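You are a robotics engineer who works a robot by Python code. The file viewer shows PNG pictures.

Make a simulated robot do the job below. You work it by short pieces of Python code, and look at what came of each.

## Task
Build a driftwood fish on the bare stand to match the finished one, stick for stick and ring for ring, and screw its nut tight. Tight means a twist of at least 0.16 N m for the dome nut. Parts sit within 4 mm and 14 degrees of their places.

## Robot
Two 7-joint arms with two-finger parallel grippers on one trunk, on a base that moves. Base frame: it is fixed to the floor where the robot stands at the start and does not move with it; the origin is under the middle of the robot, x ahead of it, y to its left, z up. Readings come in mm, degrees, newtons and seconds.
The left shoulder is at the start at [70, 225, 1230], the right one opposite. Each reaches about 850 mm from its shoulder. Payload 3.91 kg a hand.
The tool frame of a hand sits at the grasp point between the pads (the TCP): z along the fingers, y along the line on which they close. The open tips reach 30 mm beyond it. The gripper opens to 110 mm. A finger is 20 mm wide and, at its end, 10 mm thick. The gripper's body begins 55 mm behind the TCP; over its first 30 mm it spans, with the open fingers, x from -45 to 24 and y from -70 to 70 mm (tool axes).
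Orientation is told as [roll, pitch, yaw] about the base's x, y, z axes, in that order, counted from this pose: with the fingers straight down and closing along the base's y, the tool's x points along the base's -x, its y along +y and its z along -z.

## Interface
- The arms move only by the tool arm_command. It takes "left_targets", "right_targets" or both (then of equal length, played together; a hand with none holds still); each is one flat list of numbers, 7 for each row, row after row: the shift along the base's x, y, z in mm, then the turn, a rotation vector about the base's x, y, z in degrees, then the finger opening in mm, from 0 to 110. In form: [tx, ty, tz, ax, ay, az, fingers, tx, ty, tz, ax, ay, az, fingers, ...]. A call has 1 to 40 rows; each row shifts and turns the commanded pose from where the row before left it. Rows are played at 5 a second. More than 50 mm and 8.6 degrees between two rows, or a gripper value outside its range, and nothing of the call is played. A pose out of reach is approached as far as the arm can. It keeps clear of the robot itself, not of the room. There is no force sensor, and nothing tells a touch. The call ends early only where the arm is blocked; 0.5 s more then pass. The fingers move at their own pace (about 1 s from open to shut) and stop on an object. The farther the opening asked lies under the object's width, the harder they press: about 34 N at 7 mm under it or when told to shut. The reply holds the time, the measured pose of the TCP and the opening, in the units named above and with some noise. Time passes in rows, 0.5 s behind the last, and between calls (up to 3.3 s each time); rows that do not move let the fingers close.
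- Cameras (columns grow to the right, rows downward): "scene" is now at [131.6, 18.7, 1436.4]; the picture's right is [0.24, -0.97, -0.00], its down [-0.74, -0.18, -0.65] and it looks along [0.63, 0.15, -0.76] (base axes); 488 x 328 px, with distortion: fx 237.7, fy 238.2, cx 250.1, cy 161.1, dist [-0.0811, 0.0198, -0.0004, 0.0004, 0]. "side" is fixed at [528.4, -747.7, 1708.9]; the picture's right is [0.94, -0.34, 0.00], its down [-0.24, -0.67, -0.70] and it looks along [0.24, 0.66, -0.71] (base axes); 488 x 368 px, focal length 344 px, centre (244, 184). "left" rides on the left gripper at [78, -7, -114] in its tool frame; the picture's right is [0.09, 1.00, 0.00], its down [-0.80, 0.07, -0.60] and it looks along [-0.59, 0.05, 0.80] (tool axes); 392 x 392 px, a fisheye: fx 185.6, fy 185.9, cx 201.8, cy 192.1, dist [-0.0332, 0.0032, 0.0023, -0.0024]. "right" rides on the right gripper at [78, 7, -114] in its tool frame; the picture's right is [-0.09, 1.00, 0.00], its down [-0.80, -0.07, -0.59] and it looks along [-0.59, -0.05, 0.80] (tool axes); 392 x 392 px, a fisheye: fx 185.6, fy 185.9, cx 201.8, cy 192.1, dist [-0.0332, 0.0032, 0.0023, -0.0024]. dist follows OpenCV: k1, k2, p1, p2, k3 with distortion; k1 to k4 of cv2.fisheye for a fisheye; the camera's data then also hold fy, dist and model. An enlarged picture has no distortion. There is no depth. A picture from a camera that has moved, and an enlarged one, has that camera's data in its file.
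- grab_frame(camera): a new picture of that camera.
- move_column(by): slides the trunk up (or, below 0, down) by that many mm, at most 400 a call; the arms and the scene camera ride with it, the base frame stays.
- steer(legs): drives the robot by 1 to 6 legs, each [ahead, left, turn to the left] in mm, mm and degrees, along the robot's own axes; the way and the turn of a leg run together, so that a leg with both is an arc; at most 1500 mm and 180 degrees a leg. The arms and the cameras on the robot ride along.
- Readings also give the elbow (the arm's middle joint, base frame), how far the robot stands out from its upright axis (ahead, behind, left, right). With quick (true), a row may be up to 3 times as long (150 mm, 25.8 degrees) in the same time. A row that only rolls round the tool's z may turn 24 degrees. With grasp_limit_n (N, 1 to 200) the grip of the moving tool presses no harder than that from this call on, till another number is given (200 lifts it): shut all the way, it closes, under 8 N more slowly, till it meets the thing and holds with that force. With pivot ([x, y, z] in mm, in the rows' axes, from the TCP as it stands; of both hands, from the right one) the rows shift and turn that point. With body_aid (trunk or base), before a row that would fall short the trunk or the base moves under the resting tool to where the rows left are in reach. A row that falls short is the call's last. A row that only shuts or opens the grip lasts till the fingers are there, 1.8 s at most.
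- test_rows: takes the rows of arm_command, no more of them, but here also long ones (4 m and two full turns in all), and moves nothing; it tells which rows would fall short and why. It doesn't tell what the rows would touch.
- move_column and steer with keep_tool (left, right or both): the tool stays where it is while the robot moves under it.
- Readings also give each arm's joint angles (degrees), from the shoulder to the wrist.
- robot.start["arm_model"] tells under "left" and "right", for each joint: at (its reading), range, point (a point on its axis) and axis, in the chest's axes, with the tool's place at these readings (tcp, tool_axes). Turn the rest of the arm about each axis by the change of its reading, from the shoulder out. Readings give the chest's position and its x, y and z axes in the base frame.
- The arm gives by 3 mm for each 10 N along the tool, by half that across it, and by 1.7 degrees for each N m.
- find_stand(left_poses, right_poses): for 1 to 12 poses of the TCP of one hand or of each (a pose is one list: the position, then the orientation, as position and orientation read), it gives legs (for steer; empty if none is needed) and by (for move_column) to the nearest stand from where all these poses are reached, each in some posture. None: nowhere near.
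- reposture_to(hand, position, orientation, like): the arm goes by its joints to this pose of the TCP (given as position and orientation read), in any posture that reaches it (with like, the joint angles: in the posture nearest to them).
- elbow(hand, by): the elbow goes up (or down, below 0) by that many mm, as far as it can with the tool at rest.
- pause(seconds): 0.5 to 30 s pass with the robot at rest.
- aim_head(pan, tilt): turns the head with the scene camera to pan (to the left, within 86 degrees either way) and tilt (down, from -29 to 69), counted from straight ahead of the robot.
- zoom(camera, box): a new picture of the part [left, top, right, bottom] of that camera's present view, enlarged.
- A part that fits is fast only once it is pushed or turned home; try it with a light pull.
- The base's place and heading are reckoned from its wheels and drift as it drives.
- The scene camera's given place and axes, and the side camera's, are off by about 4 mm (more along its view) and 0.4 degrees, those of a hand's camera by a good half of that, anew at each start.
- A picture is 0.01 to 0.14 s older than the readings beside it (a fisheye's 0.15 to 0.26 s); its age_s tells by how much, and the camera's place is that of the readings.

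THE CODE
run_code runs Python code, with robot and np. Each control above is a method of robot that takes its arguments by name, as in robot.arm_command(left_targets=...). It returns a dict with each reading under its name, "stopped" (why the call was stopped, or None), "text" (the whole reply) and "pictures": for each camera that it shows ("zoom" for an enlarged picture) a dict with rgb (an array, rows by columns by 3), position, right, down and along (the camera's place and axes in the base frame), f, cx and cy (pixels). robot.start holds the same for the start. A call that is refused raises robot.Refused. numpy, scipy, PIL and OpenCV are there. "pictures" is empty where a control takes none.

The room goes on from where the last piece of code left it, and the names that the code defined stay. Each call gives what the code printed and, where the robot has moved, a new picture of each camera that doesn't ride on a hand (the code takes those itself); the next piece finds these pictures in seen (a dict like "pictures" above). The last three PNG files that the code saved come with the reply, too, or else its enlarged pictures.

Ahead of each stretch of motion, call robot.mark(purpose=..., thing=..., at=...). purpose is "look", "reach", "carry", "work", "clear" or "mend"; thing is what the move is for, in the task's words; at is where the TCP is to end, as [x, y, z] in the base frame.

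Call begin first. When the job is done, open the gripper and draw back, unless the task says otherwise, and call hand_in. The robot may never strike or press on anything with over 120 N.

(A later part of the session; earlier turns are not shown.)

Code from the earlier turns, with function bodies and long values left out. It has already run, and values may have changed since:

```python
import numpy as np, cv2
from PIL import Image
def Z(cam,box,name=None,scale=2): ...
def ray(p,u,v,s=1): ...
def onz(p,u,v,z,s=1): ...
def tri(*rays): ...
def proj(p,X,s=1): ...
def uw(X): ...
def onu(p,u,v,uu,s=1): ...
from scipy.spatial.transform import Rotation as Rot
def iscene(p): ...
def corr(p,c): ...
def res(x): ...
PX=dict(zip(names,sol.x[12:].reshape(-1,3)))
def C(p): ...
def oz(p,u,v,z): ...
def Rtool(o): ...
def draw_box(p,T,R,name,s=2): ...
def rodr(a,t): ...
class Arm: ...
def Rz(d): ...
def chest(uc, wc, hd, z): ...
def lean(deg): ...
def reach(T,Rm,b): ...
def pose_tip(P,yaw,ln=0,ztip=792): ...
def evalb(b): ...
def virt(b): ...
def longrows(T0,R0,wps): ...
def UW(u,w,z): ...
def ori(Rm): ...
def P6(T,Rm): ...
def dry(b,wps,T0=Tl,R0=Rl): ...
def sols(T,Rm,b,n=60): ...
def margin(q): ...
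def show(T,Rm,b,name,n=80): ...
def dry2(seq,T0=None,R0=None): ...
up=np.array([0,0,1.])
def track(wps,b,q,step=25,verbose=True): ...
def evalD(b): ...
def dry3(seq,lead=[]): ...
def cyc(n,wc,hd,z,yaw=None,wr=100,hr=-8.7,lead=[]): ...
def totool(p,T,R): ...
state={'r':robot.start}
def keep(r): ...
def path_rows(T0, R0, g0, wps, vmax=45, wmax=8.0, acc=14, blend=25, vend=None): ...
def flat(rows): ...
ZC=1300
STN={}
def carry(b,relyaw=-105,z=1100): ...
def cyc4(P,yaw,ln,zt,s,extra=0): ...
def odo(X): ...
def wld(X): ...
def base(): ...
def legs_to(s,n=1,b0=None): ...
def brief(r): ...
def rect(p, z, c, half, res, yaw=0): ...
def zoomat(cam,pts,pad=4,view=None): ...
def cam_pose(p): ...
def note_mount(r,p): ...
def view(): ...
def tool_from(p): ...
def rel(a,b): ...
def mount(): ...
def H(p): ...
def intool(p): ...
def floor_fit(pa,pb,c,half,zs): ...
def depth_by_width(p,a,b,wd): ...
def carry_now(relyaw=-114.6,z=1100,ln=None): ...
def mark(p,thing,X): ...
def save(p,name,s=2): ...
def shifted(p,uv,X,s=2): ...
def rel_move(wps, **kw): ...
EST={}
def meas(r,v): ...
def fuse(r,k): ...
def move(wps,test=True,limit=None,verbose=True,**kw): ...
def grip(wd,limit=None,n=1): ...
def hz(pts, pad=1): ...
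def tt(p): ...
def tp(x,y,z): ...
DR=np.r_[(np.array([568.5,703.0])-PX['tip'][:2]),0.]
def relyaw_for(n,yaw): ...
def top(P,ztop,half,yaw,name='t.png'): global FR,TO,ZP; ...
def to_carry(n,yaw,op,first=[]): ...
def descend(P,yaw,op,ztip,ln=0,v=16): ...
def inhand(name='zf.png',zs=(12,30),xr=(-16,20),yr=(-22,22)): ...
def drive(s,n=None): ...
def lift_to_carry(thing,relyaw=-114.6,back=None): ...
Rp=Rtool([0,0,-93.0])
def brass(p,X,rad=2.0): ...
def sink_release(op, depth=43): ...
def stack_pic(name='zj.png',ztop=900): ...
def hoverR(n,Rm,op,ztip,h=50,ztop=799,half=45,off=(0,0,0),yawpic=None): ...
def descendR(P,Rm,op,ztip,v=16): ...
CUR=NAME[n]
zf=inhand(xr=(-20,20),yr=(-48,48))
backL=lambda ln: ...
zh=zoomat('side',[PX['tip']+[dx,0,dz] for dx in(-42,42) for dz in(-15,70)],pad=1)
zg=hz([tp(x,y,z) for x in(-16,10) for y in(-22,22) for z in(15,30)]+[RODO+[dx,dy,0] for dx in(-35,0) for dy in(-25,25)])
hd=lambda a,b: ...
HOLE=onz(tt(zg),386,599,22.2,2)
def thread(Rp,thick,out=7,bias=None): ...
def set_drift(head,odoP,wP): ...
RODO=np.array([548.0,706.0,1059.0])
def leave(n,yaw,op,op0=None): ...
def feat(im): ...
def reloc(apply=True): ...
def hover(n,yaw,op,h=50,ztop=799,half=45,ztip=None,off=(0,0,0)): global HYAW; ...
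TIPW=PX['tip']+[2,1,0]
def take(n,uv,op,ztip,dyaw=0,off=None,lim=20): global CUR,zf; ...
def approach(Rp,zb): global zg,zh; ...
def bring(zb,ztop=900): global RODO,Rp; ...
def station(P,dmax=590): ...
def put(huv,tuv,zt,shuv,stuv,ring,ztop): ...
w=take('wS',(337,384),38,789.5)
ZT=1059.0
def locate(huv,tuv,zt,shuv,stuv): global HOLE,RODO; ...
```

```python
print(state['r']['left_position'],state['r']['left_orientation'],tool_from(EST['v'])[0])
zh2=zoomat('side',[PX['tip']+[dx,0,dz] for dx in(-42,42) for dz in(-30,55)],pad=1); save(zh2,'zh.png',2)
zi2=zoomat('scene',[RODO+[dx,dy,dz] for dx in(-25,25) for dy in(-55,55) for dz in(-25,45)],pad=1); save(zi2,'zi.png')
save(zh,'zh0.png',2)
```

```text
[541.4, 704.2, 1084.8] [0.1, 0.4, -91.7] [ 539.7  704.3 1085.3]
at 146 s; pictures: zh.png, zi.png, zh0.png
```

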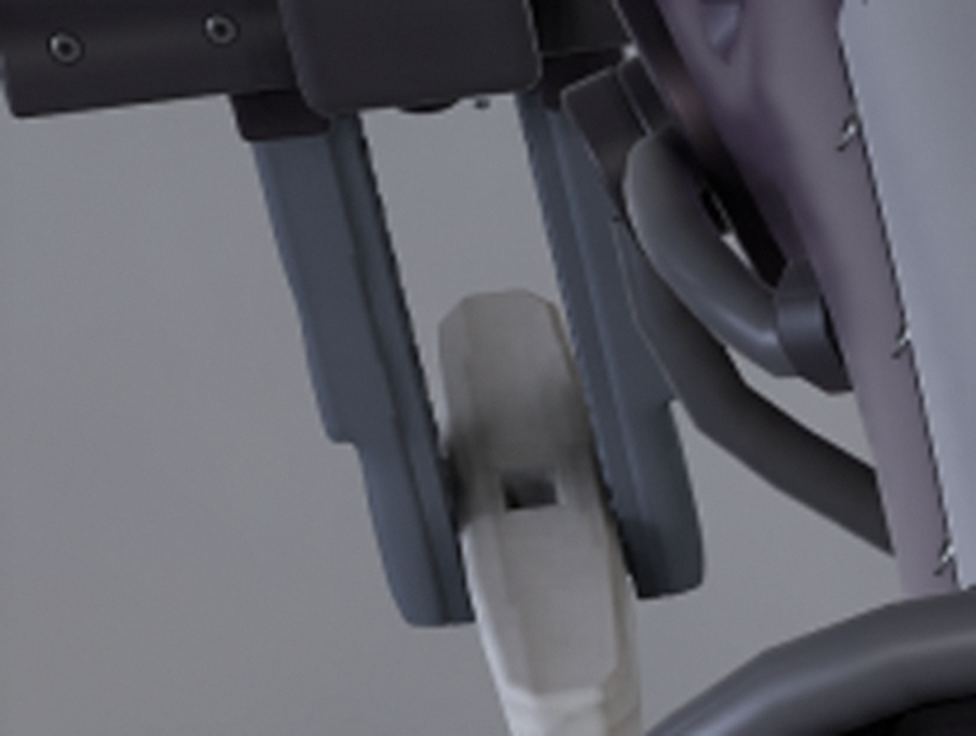

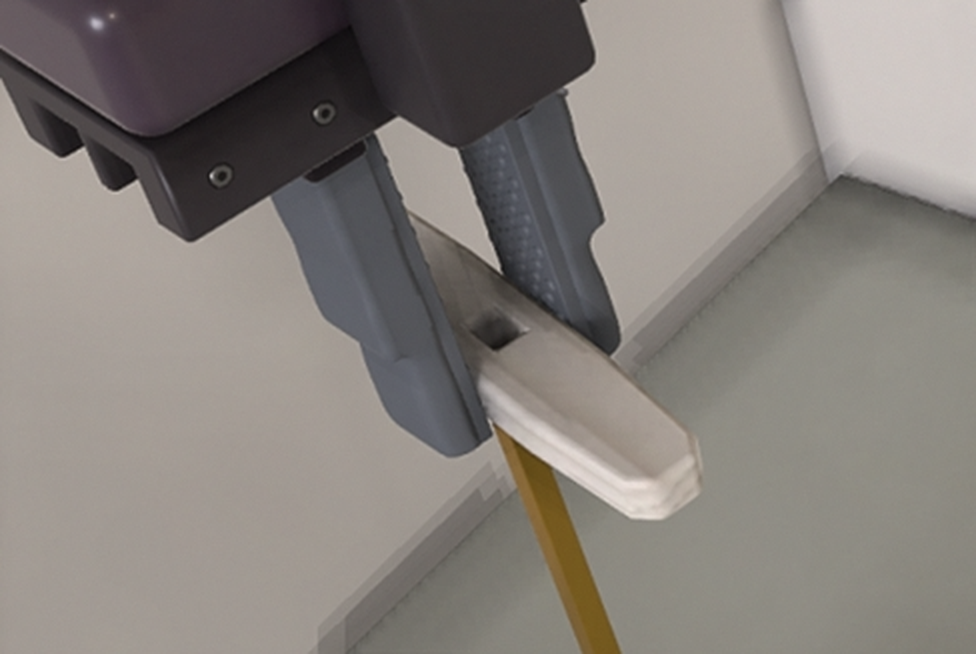

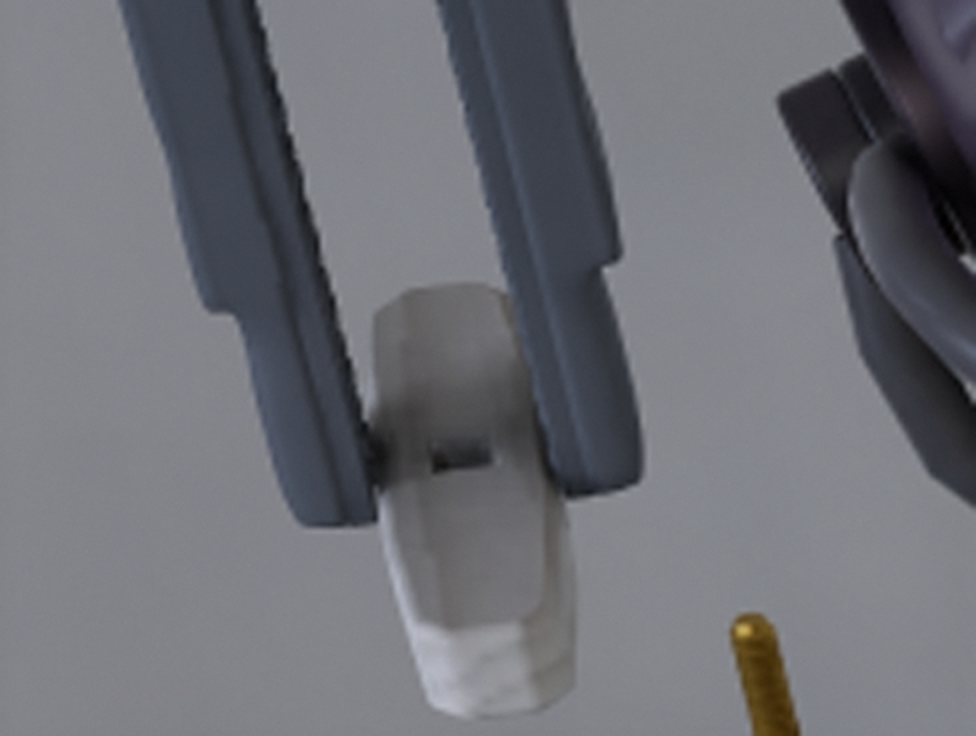

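```python
# tip pixel in the fixed side camera (from the earlier picture), then the hole by scene+side, both anchored on the rod
o,d=ray(C(zh),376,312,1); tipS=o+d*((PX['tip']-o)@d); print('tip in side',proj(C(zh2),tipS,2),'hole',(531,492))
pz=zh2['f']*2/np.linalg.norm(PX['tip']-o); print('px per mm',pz)
# scene: rod axis
a=onz(zi2,603,650,1000,2); 
def line_hit(p,uvs,near):
    o1,d1=ray(p,*uvs[0],2); _,d2=ray(p,*uvs[1],2); n=np.cross(d1,d2); n/=np.linalg.norm(n); return n,(near-o1)@n
n,dist=line_hit(zi2,[(603,650),(521,442)],RODO); print('normal',np.round(n,2).tolist(),'RODO off the rod plane',dist)
o,d=ray(zi2,497,329,2); Hh=o+d*((RODO+[0,0,10]-o)@d); print('hole off the rod plane',(Hh-o)@n)
Tm=np.array([540.5,704.2,1085.0]); t=tt(zf)
for z in(16,18,20,22): print(z,onz(t,371,486,z,2))
print('fingertips in side', [proj(shifted(C(zh2),(553,612),Tm+Rp@np.array([-10,0,30.]),2)[0],Tm+Rp@onz(t,371,486,z,2),2) for z in(16,18,20,22)])
t0_=tt(zg)
print('before', [proj(shifted(C(zh),(472,510),zg['T']+Rp@np.array([-10,0,30.]),2)[0],zg['T']+Rp@onz(t0_,206,470,z,2),2) for z in(20,22,24,26)],(461,457))
qq=shifted(C(zh),(472,510),zg['T']+Rp@np.array([-10,0,30.]),2)[0]; print(tri(ray(qq,752,622,2),ray(zg,549,305,2)))
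print('plate corner',onz(zg,607,161,800,2),zg['T'],onz(zf,661,107,800,2),zf['T'])
```

```text
tip in side [537.5 552.2] hole (531, 492)
px per mm 6.1334453584815485
normal [0.9, -0.44, 0.01] RODO off the rod plane 3.909510823067745
hole off the rod plane 3.5934373179571435
16 [-1.6 -0.5 16. ]
18 [-2.8 -0.4 18. ]
20 [-4.  -0.3 20. ]
22 [-5.2 -0.2 22. ]
fingertips in side [array([522.1, 496. ]), array([526.8, 512.6]), array([531.4, 529.2]), array([536.1, 545.8])]
before [array([440. , 392.5]), array([445.4, 411.4]), array([450.8, 430.2]), array([456.2, 449. ])] (461, 457)
(array([ 539.7,  705.5, 1058. ]), [0.36, 0.36])
plate corner [600.4 624.7 800. ] [ 509.5  703.9 1113. ] [ 682. -334.  800.] [ 654.2 -332.3  820.4]
at 146 s; pictures: none, as the robot has not moved
```

```python
def tilt_side(p,far,near,L,Pc):
    q=C(p); best=None
    for ph in np.arange(-15,20,0.25):
        d=np.array([0.05,np.cos(np.radians(ph)),np.sin(np.radians(ph))])*L/2; a=proj(q,Pc+d,2); b=proj(q,Pc-d,2)
        e=abs((b[1]-a[1])-(near[1]-far[1]))
        if best is None or e<best[0]: best=(e,ph)
    return best
print('before',tilt_side(zh,(455,286),(480,627),98,PX['tip']+[-30,0,28]),'now',tilt_side(zh2,(503,292),(562,694),98,PX['tip']+[0,0,10]))
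EST['T']=np.array([540.5,704.2,1085.0])
zf=hz([tp(x,y,z) for x in(-30,60) for y in(-22,22) for z in(10,30)]); save(zf,'zf.png')
```

```text
before (np.float64(0.9580137426287365), np.float64(1.25)) now (np.float64(0.23564489200452954), np.float64(10.5))
at 146 s; pictures: zf.png
```

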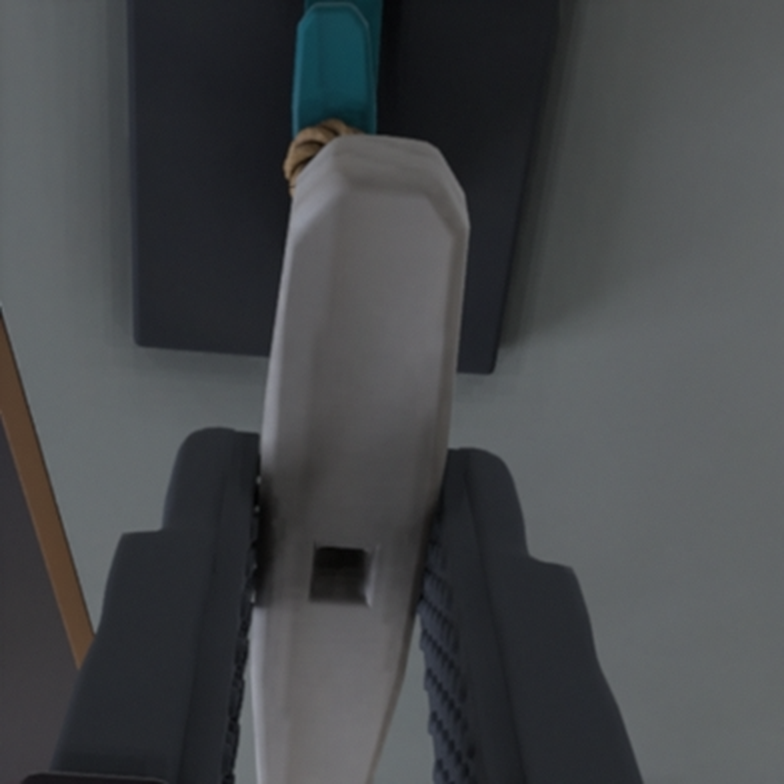

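```python
mark('mend',CUR,RODO+[0,0,35])
EST['T']=np.array([539.2,706.2,1076.8]); EST['R']=Rp.copy()
HOLE=np.array([-1.6,-0.5,16.0]); Ph=EST['T']+Rp@HOLE
Rl_=Rot.from_rotvec(Rp[:,1]*np.radians(-10)).as_matrix()@Rp
Ph2=Ph+[-0.3,3.5,18.5]
move([(EST['T']+14*up,Rp,0,10),(Ph2-Rl_@HOLE,Rl_,0,10)],blend=4)
def check_pics():
    global zh2,zi2
    zh2=zoomat('side',[PX['tip']+[dx,0,dz] for dx in(-40,40) for dz in(-28,50)],pad=1); save(zh2,'zh.png',2)
    zi2=zoomat('scene',[RODO+[dx,dy,dz] for dx in(-22,22) for dy in(-35,35) for dz in(-50,35)],pad=1); save(zi2,'zi.png')
check_pics(); print(state['r']['left_position'],tool_from(EST['v'])[0])
```

```text
8 rows t 147.7 at [ 539.3  712.3 1095.4] off [ 1.1 -0.4  2. ] [0.35, 0.11, -0.04] grip 21.6 j [120, 44, -133, 71, -77, 36, -4] elb [ 382.  607. 1400.]
[540.0, 712.4, 1096.1] [ 540.2  711.8 1097.4]
at 148 s; pictures: scene, side, zh.png, zi.png
```

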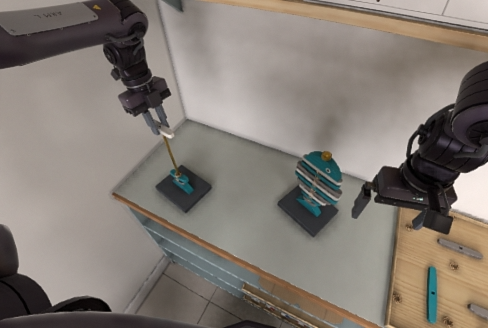

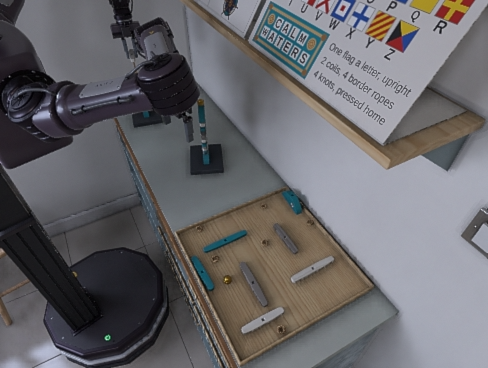

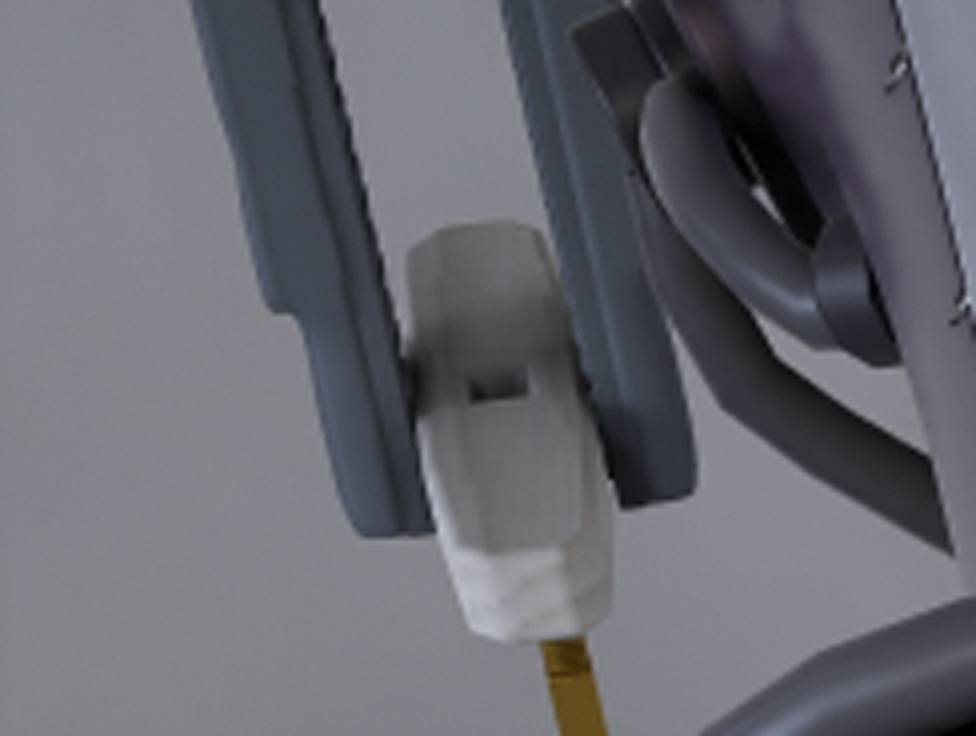

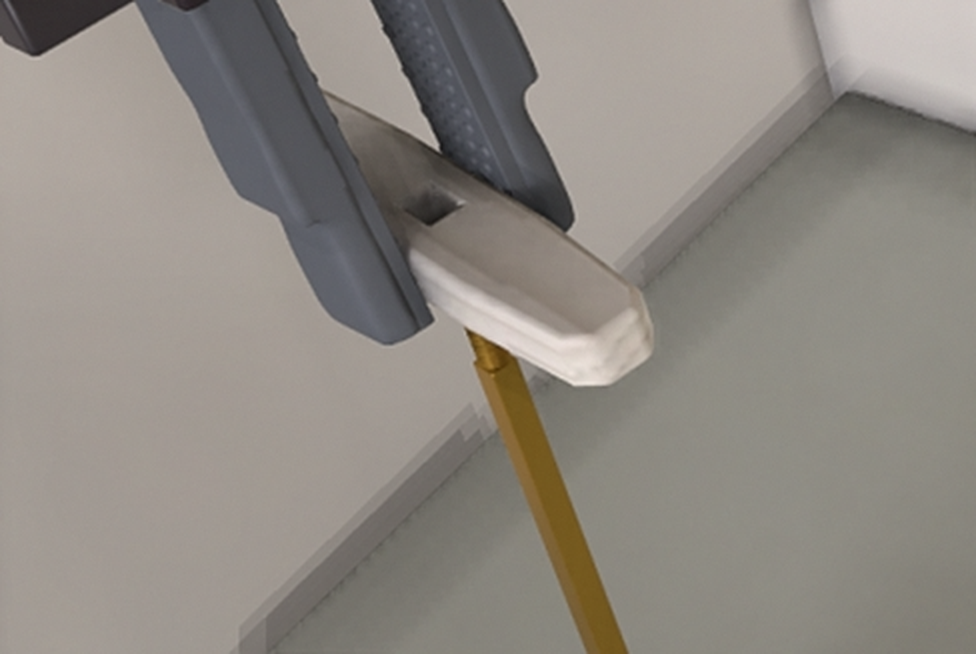

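```python
def rod_plane(p,rows):
    im=p['rgb'].astype(float); s=(im[...,0]-im[...,2])/(im.sum(2)+20); pts=[]
    for y in rows:
        r=s[y]; bg=np.median(r); pk=r.max()
        if pk<0.2: continue
        m=np.where(r>bg+0.5*(pk-bg))[0]
        if m[-1]-m[0]+1!=len(m): continue
        th=bg+0.5*(pk-bg); a=m[0]-(r[m[0]]-th)/(r[m[0]]-r[m[0]-1]); b=m[-1]+(r[m[-1]]-th)/(r[m[-1]]-r[m[-1]+1])
        pts.append(((a+b)/2+.5,y+.5))
    pts=np.array(pts); ds=np.array([ray(p,*q)[1] for q in pts]); az=np.arctan2(ds[:,1],ds[:,0]); el=ds[:,2]
    return pts,az,el
def offsets(suv,cuv,hz_,srows=range(345,368),crows=range(200,320)):
    # hole's offset from the rod's axis; hz_ = its height over the tip
    A=[];b=[]
    for p,uv,rows,tipP in((C(zh2),suv,srows,PX['tip']),(zi2,cuv,crows,RODO)):
        pts,az,el=rod_plane(p,rows); o,d=ray(p,*uv,2)
        if len(az)>60: k=np.polyfit(el,az,1); a0=np.polyval(k,d[2])
        else: a0=np.median(az)
        D=np.linalg.norm((tipP-o)[:2]); e=(np.arctan2(d[1],d[0])-a0)*D; A.append([-np.sin(a0),np.cos(a0)]); b.append(e); print(len(az),'lateral',round(e,2),'if upright',round((np.arctan2(d[1],d[0])-np.median(az))*D,2))
    xy=np.linalg.solve(A,b); o,d=ray(C(zh2),*suv,2); P=o+d*(tipS[1]+xy[1]-o[1])/d[1]
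    print('hole - rod',xy,'height over tip',round(P[2]-tipS[2],1),'expected',round(hz_,1)); return xy
xy=offsets((500,386),(435,205),(EST['T']+EST['R']@HOLE)[2]-RODO[2])
print(tilt_side(zh2,(478,222),(520,553),98,PX['tip']+[0,0,20]))
```

```text
23 lateral 0.11 if upright 0.11
120 lateral 0.04 if upright 0.24
hole - rod [-0.1 -0.1] height over tip 23.3 expected 19.3
(np.float64(0.636480233176826), np.float64(0.5))
at 148 s; pictures: none, as the robot has not moved
```

```python
def lower(xy,dz,out=8):
    global zf
    T=EST['T']-np.r_[xy,0]; R=EST['R']
    move([(T-3*up,R,0,6),(T-dz*up,R,0,8)],blend=2)
    zf=inhand(zs=(0,30)); f=brass(zf,zf['T']+zf['R']@HOLE+(out-1)*up); print('brass',f); return f
def finish(ztop,op=36,depth=43):
    sink_release(op,depth); set_drift(DR[2],RODO,TIPW)
    p=stack_pic('zj.png',ztop); b=np.array(Image.open('zf.png').resize((392,392))); a=p['rgb']
    o=np.zeros((392,a.shape[1]+392,3),np.uint8); o[:a.shape[0],:a.shape[1]]=a; o[:,a.shape[1]:]=b
    Image.fromarray(o).save('zj.png'); import os; os.remove('zf.png')
mark('carry',CUR,RODO+[0,0,-40])
ZT=1058.0; RODO[2]=ZT
f=lower(xy,31.5)
if f>0.5:
    finish(890,depth=40)
    leave('rC',-131,36)
    hover('rC',-131,36,ztop=791.3,half=36)
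```

```text
5 rows t 149.2 at [ 539.6  712.1 1064.3] off [ 0.6 -1.3  1.6] [0.01, 0.01, -0.1] grip 21.6 j [116, 45, -133, 71, -74, 34, -3] elb [ 382.  611. 1387.]
brass 0.9405469678953626
grip 36.4 t 151.4 off [-0.1 -0.1 -0.7]
DR [-11.3  -7.2   1.2]
11 rows t 154.1 at [ 428.3  506.1 1099.7] off [ 1.8 -1.2 -0.5] [0.01, 0.13, 0.07] grip 36.4 j [132, 57, -122, 131, -78, 18, 46] elb [ 318.  626. 1408.]
legs [[36.3, -260.4, -38.1]] landed off [ 3.1  0.2 -0.2] t 156.8 hand off [-2.9 -2.9 -0.2]
reloc shift [5.9 1.  0. ] turn 0.6 score 0.78
DR [ -7.5 -14.6   1.8]
11 rows t 160.2 at [ 807.8 -150.4  869.1] off [-0.9  1.4 -0.7] [-0.04, 0.1, 0.21] grip 36.4 j [90, 10, -127, 63, -56, 16, 34] elb [ 662.  -52. 1282.]
mm per px 0.1
at 160 s; pictures: scene, side, zj.png, t.png
```

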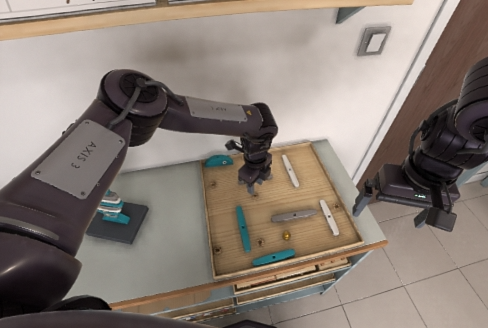

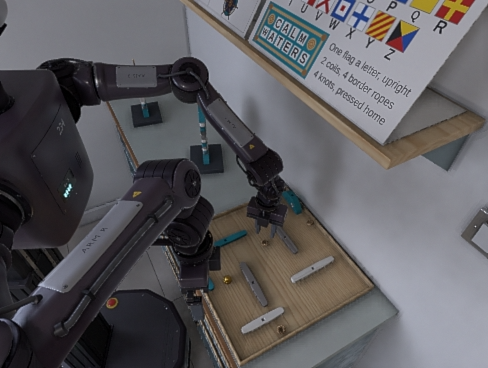

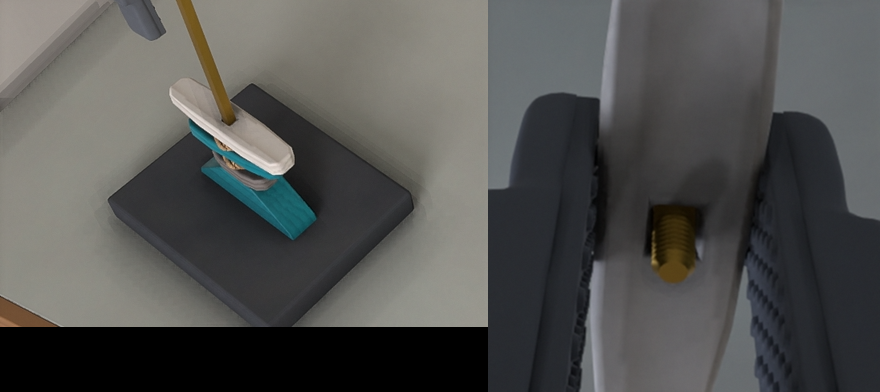

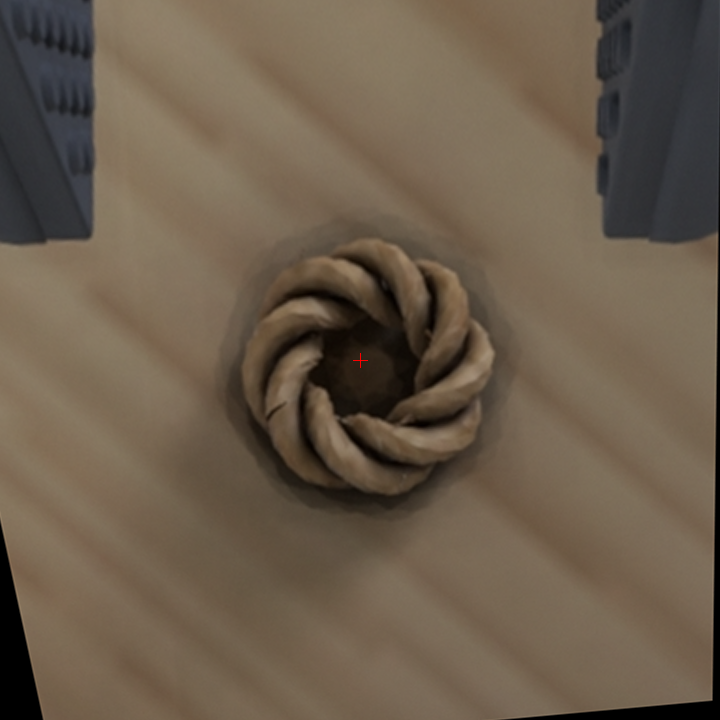

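```python
FLOOR=786.8
def fuse(r,k):
    v=view(); note_mount(r,v); Tm,Rm_=meas(r,v); d=Tm-EST['T']; a=Rot.from_matrix(Rm_@EST['R'].T).as_rotvec()
    EST['T']=EST['T']+np.array([k,k,min(k,0.3) if k<1 else 1])*d; EST['R']=Rot.from_rotvec(k*a).as_matrix()@EST['R']; EST['v']=v; EST['m']=Tm
    return d,np.degrees(a)
w=take('rC',(368,367),36,787.8,lim=15)
if 21<w<26: bring(31)
```

```text
off model [-0.2  1. ]
4 rows t 161.4 at [ 808.3 -150.2  817.9] off [ 0.2 -0.1  0.3] [0.03, 0.2, 0.21] grip 36.4 j [81, 7, -126, 52, -54, 14, 30] elb [ 652.  -67. 1240.]
grip 23.4 t 162.8 off [-0.7 -0.4 -0.1]
12 rows t 166.2 at [ 648.    23.5 1100.1] off [1.5 2.3 0.4] [-0.29, 0.1, -0.12] grip 23.4 j [131, 58, -122, 131, -79, 18, 44] elb [ 612.  207. 1407.]
legs [[-33.3, 257.6, 38.8]] landed off [ 2.8  1.6 -0.3] t 168.9 hand off [-4.1  3.3 -0. ]
8 rows t 171.0 at [ 501.8  705.1 1112.3] off [-1.  -0.9 -2.5] [0.17, -0.1, 0.15] grip 23.4 j [129, 53, -134, 89, -79, 22, 5] elb [ 336.  625. 1414.]
at 171 s; pictures: scene, side, zg.png, zh.png
```

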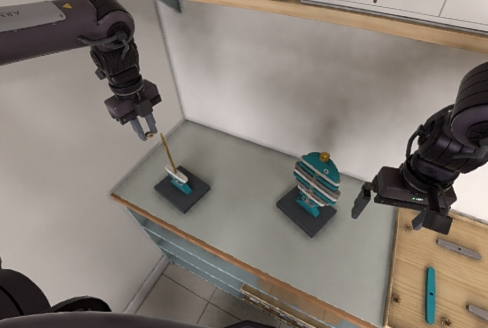

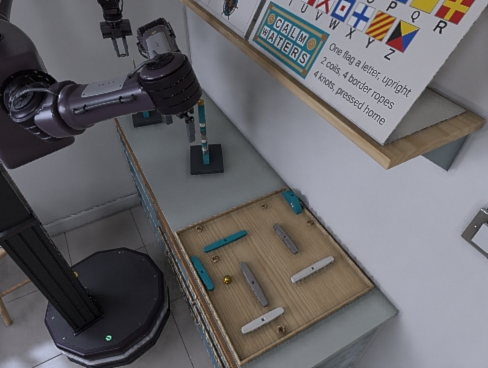

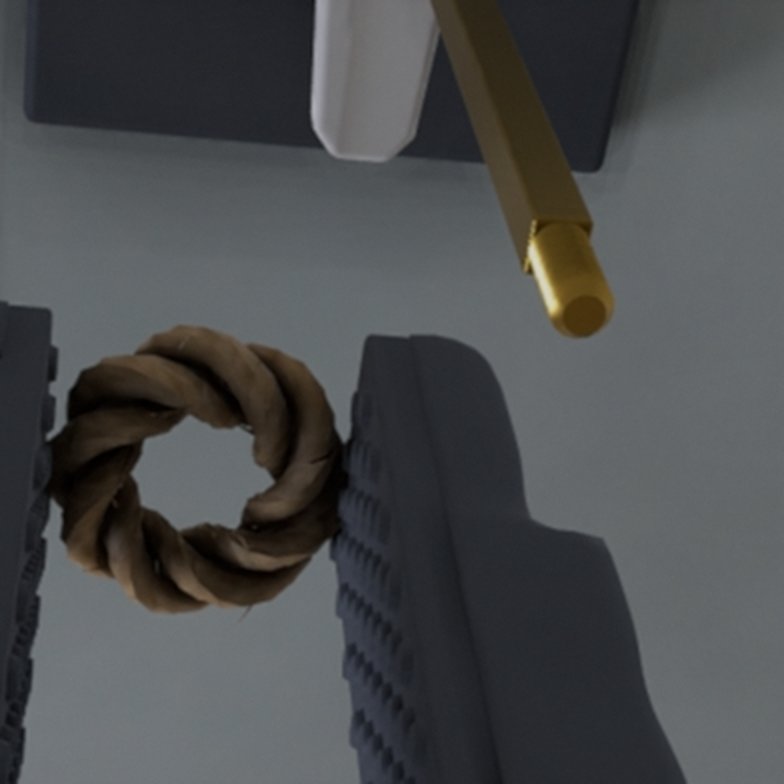

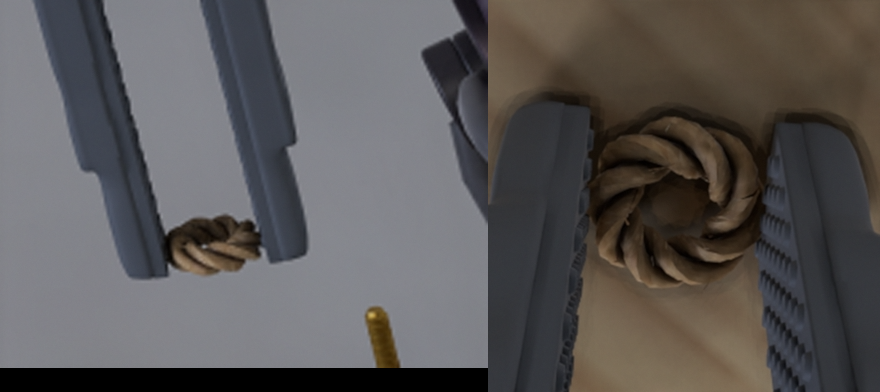

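```python
BIAS=np.array([-0.3,0.9,0])
def locate(huv,tuv,zt,shuv,stuv):
    global RODO,HOLE
    for it in range(2):
        HOLE=onz(tt(zg),*huv,zt,2); Ph=zg['T']+zg['R']@HOLE
        q,e=shifted(C(zh),shuv,Ph,1); X2,rs=tri(ray(q,*stuv,1),ray(zg,*tuv,2))
        if it==0: zt=zt+0.7*(X2[2]+(EST['m'][2]-EST['T'][2])-ZT); print('first z',round(X2[2],1))
    print('hole',HOLE,'tip',X2,rs,'moved',X2-RODO); RODO=X2.copy()
def put(huv,tuv,zt,shuv,stuv,ztop):
    locate(huv,tuv,zt,shuv,stuv)
    f=thread(Rp,5,out=9)
    if f<0.5: raise RuntimeError('tip not seen')
    finish(ztop)
put((199,470),(584,315),26.8,(213,245),(376,312),900)
leave('gM',-83.3,38)
hover('gM',-83.3,38,half=70)
```

```text
first z 1060.0
hole [-1.8  0.  26.9] tip [ 537.2  707.5 1059.8] [0.38, 0.38] moved [1.8 2.6 1.8]
7 rows t 172.7 at [ 537.2  710.6 1077.6] off [ 0.9  1.1 -0.5] [-0.03, -0.02, -0.38] grip 23.4 j [122, 46, -136, 80, -73, 25, 5] elb [ 376.  609. 1406.]
brass 0.8406658739595719
grip 36.2 t 174.9 off [ 0.6  0.4 -0.2]
DR [ -5.7 -12.    1.8]
13 rows t 177.9 at [ 435.   506.5 1100.3] off [ 1.  -0.2  1.1] [-0.1, 0.16, -0.04] grip 38.2 j [134, 55, -125, 130, -77, 19, 102] elb [ 320.  626. 1420.]
legs [[-0.7, -155.5, -23.35], [61.0, -143.0, -23.35]] landed off [-1.  -9.6  0.9] t 181.3 hand off [4.1 1.  1.2]
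reloc shift [-0.9  4.9  0. ] turn 0.4 score 0.73
DR [ -8.  -12.7   2.2]
10 rows t 183.7 at [ 876.7 -148.7  868.9] off [ 0.1 -0.7  0.3] [-0.15, 0.17, 0.07] grip 38.2 j [89, 27, -126, 63, -56, 15, 72] elb [ 699.  -90. 1282.]
mm per px 0.19444444444444445
at 184 s; pictures: scene, side, zj.png, t.png
```

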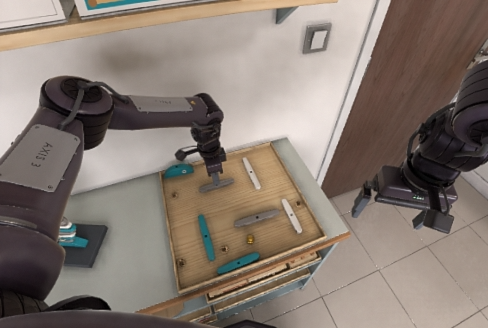

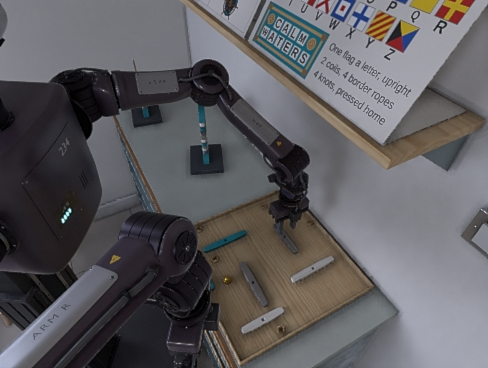

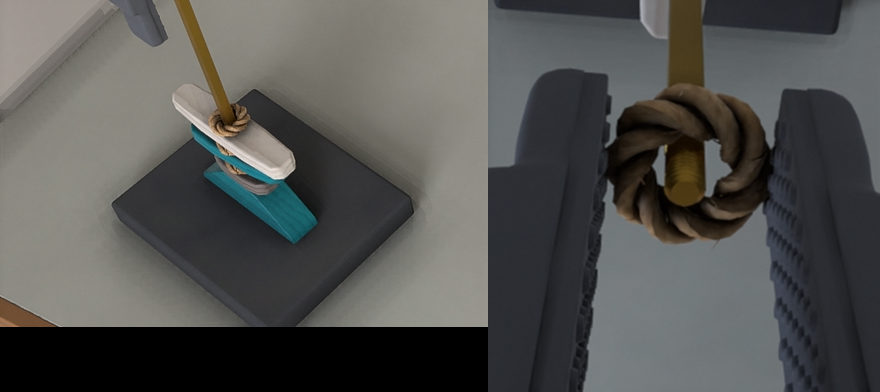

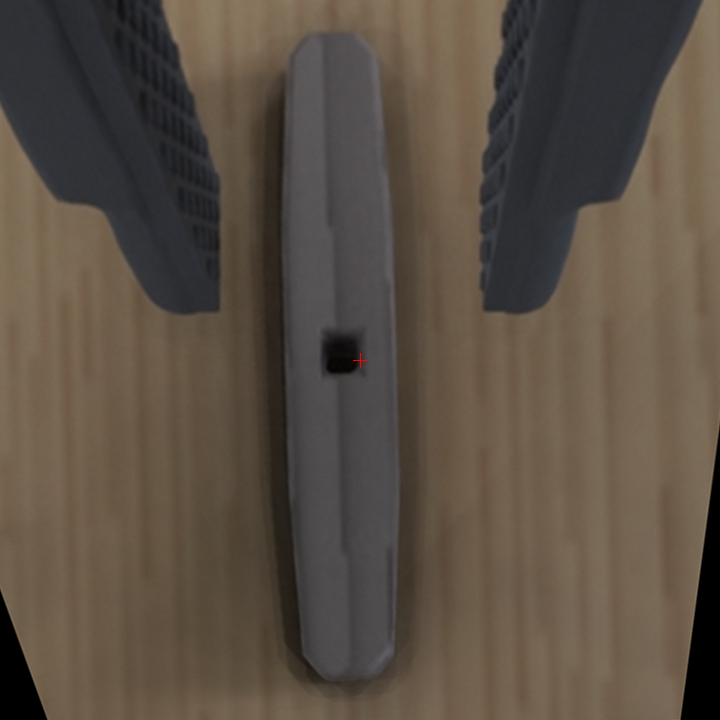

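```python
w=take('gM',(342,353),38,788.3,dyaw=1.4)
if 20<w<24: bring(32)
```

```text
off model [ 3.7 -0.8]
4 rows t 184.9 at [ 879.9 -148.7  818. ] off [-1.3  1.1 -0.9] [-0.21, -0.14, 0.08] grip 38.2 j [79, 23, -122, 52, -54, 13, 69] elb [ 692. -106. 1240.]
grip 21.8 t 186.2 off [-0.6  1.  -0.6]
12 rows t 189.1 at [ 670.5  -92.2 1100. ] off [ 0.3 -0.1  0. ] [-0.02, -0.01, -0.23] grip 21.4 j [132, 56, -122, 131, -78, 19, 46] elb [ 658.   82. 1413.]
legs [[-61.4, 149.1, 23.2], [2.3, 161.3, 23.2]] landed off [-1.3  1.8 -0.6] t 192.5 hand off [ 2.8 -2.6  0.1]
8 rows t 194.6 at [ 497.8  711.  1114.2] off [ 1.4 -0.1  0.8] [-0.1, -0.01, -0.18] grip 21.4 j [131, 52, -137, 88, -79, 24, 4] elb [ 342.  624. 1418.]
at 195 s; pictures: scene, side, zg.png, zh.png
```

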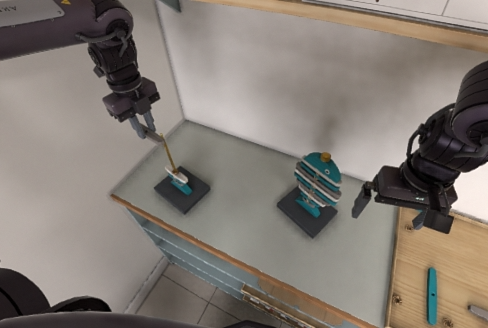

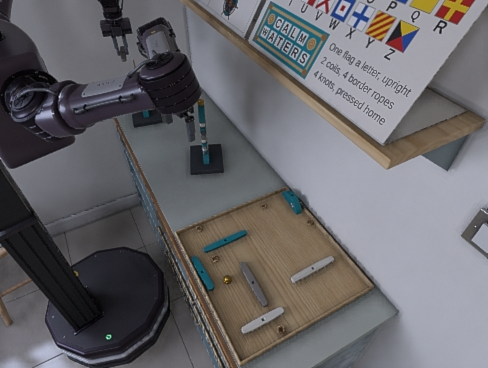

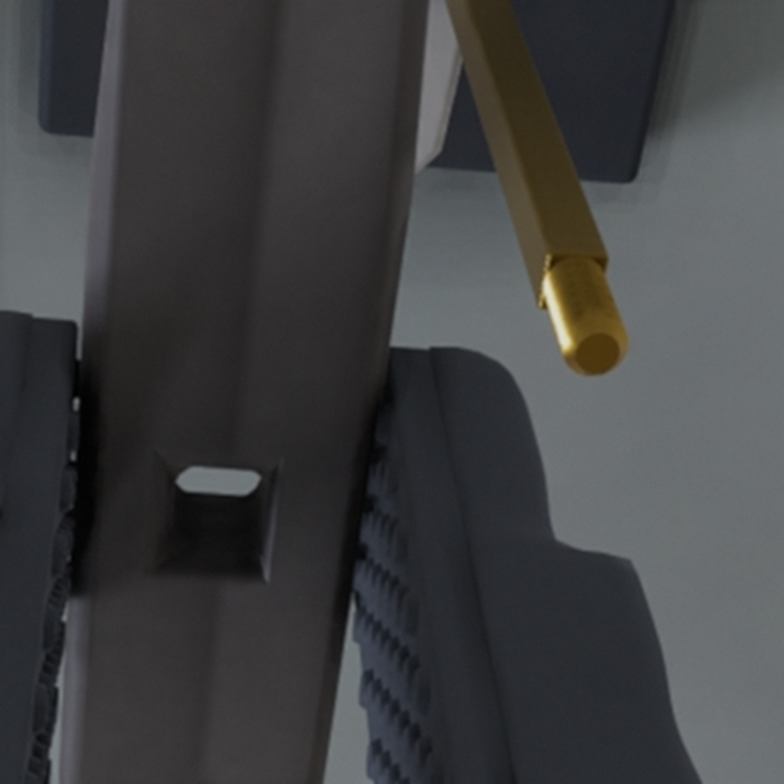

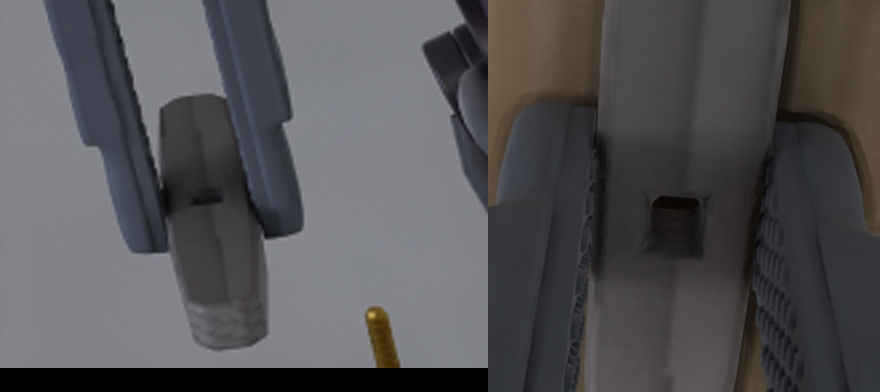

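```python
def above(thick=12,gap=6):
    X=RODO+BIAS; Ta=X-Rp@HOLE+(thick+gap)*up; d=(Ta-EST['T'])*[1,1,0]
    move([(Ta-0.15*d+8*up,Rp,0,18),(Ta,Rp,0,8)],blend=4)
    global zh2,zi2
    zh2=zoomat('side',[PX['tip']+[dx,0,dz] for dx in(-40,40) for dz in(-28,50)],pad=1)
    zi2=zoomat('scene',[RODO+[dx,dy,dz] for dx in(-22,22) for dy in(-35,35) for dz in(-50,35)],pad=1)
    Ph=EST['T']+EST['R']@HOLE; global O1,O2
    # crops around the hole, 3 times enlarged
    a=proj(C(zh2),tipS+(Ph-RODO)); b=proj(zi2,Ph); O1=(a-60).astype(int); O2=(b-60).astype(int)
    ims=[cv2.resize(p['rgb'][o[1]:o[1]+120,o[0]:o[0]+120],(480,480),interpolation=cv2.INTER_CUBIC) for p,o in((zh2,O1),(zi2,O2))]
    ims=[np.clip(255*(i/255.)**0.7,0,255).astype(np.uint8) for i in ims]
    Image.fromarray(np.hstack(ims)).save('zh.png')
def offs(a,b):
    s=(O1+np.array(a)/4)*2; c=(O2+(np.array(b)-[480,0])/4)*2
    return offsets(s,c,(EST['m']+EST['R']@HOLE)[2]-ZT,crows=range(215,320))
locate((215,516),(598,353),20.2,(207,197),(376,312))
above()
```

```text
first z 1058.6
hole [-0.8 -0.5 21. ] tip [ 531.8  708.9 1057.8] [0.19, 0.19] moved [ 1.8 -1.7 -0.2]
4 rows t 195.7 at [ 531.7  710.8 1096.7] off [-0.9  0.7 -0.2] [-0.09, -0.04, -0.15] grip 21.4 j [125, 47, -135, 82, -75, 26, 5] elb [ 376.  610. 1412.]
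at 196 s; pictures: scene, side, zh.png
```

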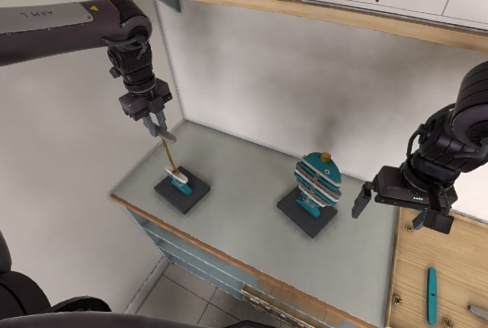

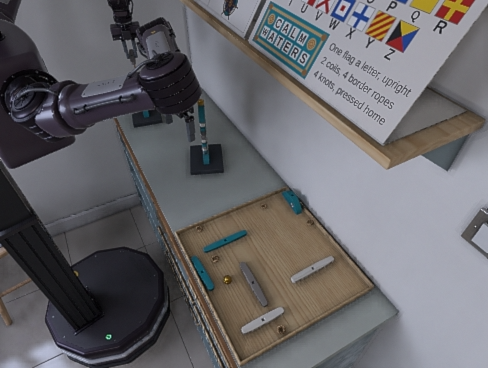

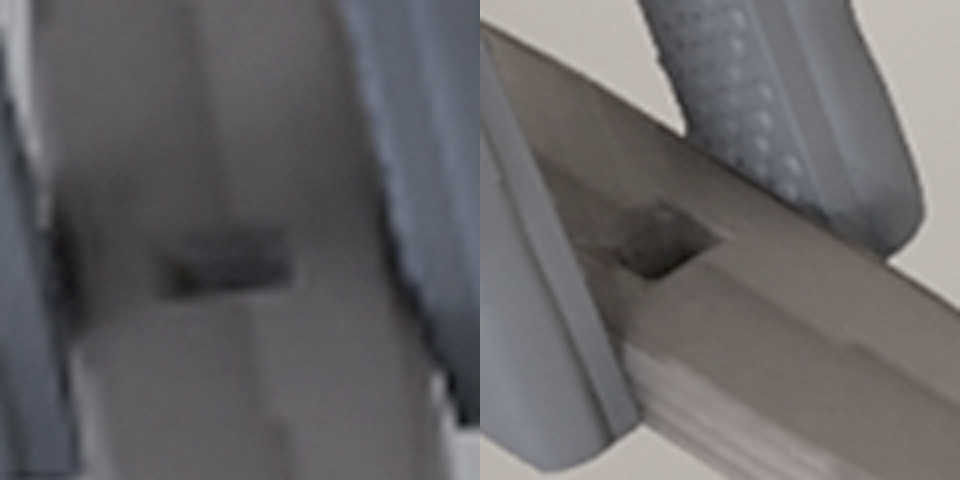

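```python
def insert(a,b,ztop,hz_=18):
    xy=offs(a,b)
    if not np.all(np.isfinite(xy)) or np.abs(xy).max()>3.5: raise RuntimeError('look again')
    f=lower(xy*[0.9,0.6],hz_+8)
    if f<0.5: raise RuntimeError('tip not seen')
    finish(ztop)
insert((230,264),(660,242),910)
leave('rA',-90,36)
hover('rA',-90,36,ztop=790.6,half=42)
```

```text
3 lateral 2.74 if upright 2.74
105 lateral 1.25 if upright 1.52
hole - rod [-2.8 -3. ] height over tip 18.4 expected 17.6
4 rows t 196.8 at [ 534.4  712.3 1072.9] off [ 0.6 -1.   7.3] [0.02, -0.23, -0.12] grip 21.6 j [122, 46, -135, 81, -73, 24, 5] elb [ 381.  609. 1404.]
brass 0.0
Traceback (most recent call last):
  File "code71", line 8, in <module>
    insert((230,264),(660,242),910)
    ~~~~~~^^^^^^^^^^^^^^^^^^^^^^^^^
  File "code71", line 6, in insert
    if f<0.5: raise RuntimeError('tip not seen')
              ^^^^^^^^^^^^^^^^^^^^^^^^^^^^^^^^^^
RuntimeError: tip not seen
at 197 s; pictures: scene, side, zf.png
```

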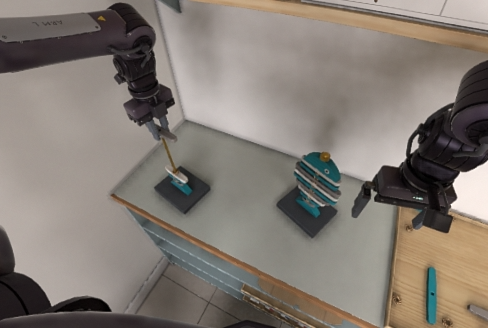

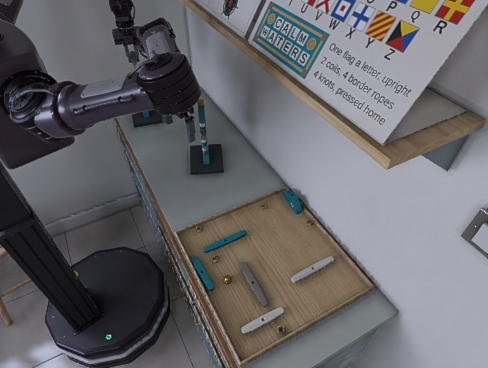

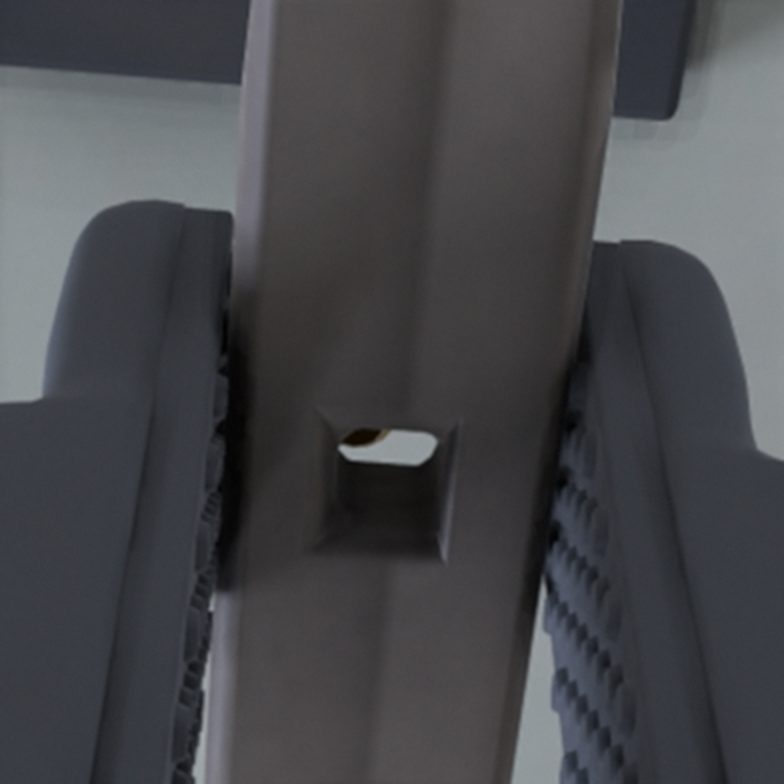

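```python
def offsets(suv,cuv,hz_,crows=range(215,320)):
    A=[];b=[]
    o,d=ray(C(zh2),*suv,2); a0=np.arctan2(*(tipS-o)[1::-1]); D=np.linalg.norm((tipS-o)[:2]); e=(np.arctan2(d[1],d[0])-a0)*D
    A.append([-np.sin(a0),np.cos(a0)]); b.append(e)
    pts,az,el=rod_plane(zi2,crows); o,d=ray(zi2,*cuv,2); a1=np.polyval(np.polyfit(el,az,1),d[2]); a1=(a1+np.median(az))/2
    D=np.linalg.norm((RODO-o)[:2]); e2=(np.arctan2(d[1],d[0])-a1)*D; A.append([-np.sin(a1),np.cos(a1)]); b.append(e2)
    if len(az)<60: raise RuntimeError('rod not seen')
    xy=np.linalg.solve(A,b); o,d=ray(C(zh2),*suv,2); P=o+d*(tipS[1]+xy[1]-o[1])/d[1]
    print('laterals',round(e,2),round(e2,2),'hole - rod',xy,'height over tip',round(P[2]-tipS[2],1),'expected',round(hz_,1)); return xy
print('what the last check should have said'); offs((230,264),(660,242))
def crops():
    global zh2,zi2,O1,O2
    zh2=zoomat('side',[PX['tip']+[dx,0,dz] for dx in(-40,40) for dz in(-28,50)],pad=1)
    zi2=zoomat('scene',[RODO+[dx,dy,dz] for dx in(-22,22) for dy in(-35,35) for dz in(-50,35)],pad=1)
    Ph=EST['m']+EST['R']@HOLE
    a=proj(C(zh2),tipS+(Ph-RODO)); b=proj(zi2,Ph); O1=(a-60).astype(int); O2=(b-60).astype(int)
    ims=[cv2.resize(p['rgb'][o[1]:o[1]+120,o[0]:o[0]+120],(480,480),interpolation=cv2.INTER_CUBIC) for p,o in((zh2,O1),(zi2,O2))]
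    ims=[np.clip(255*(i/255.)**0.7,0,255).astype(np.uint8) for i in ims]
    Image.fromarray(np.hstack(ims)).save('zh.png')
crops(); save(zh2,'zh2.png',2)
zf=hz([tp(x,y,z) for x in(-9,9) for y in(-9,9) for z in(18,30)]); save(zf,'zf.png')
```

```text
what the last check should have said
laterals 1.59 1.39 hole - rod [-1.6 -0.1] height over tip 17.1 expected -0.9
at 197 s; pictures: zh.png, zh2.png, zf.png
```

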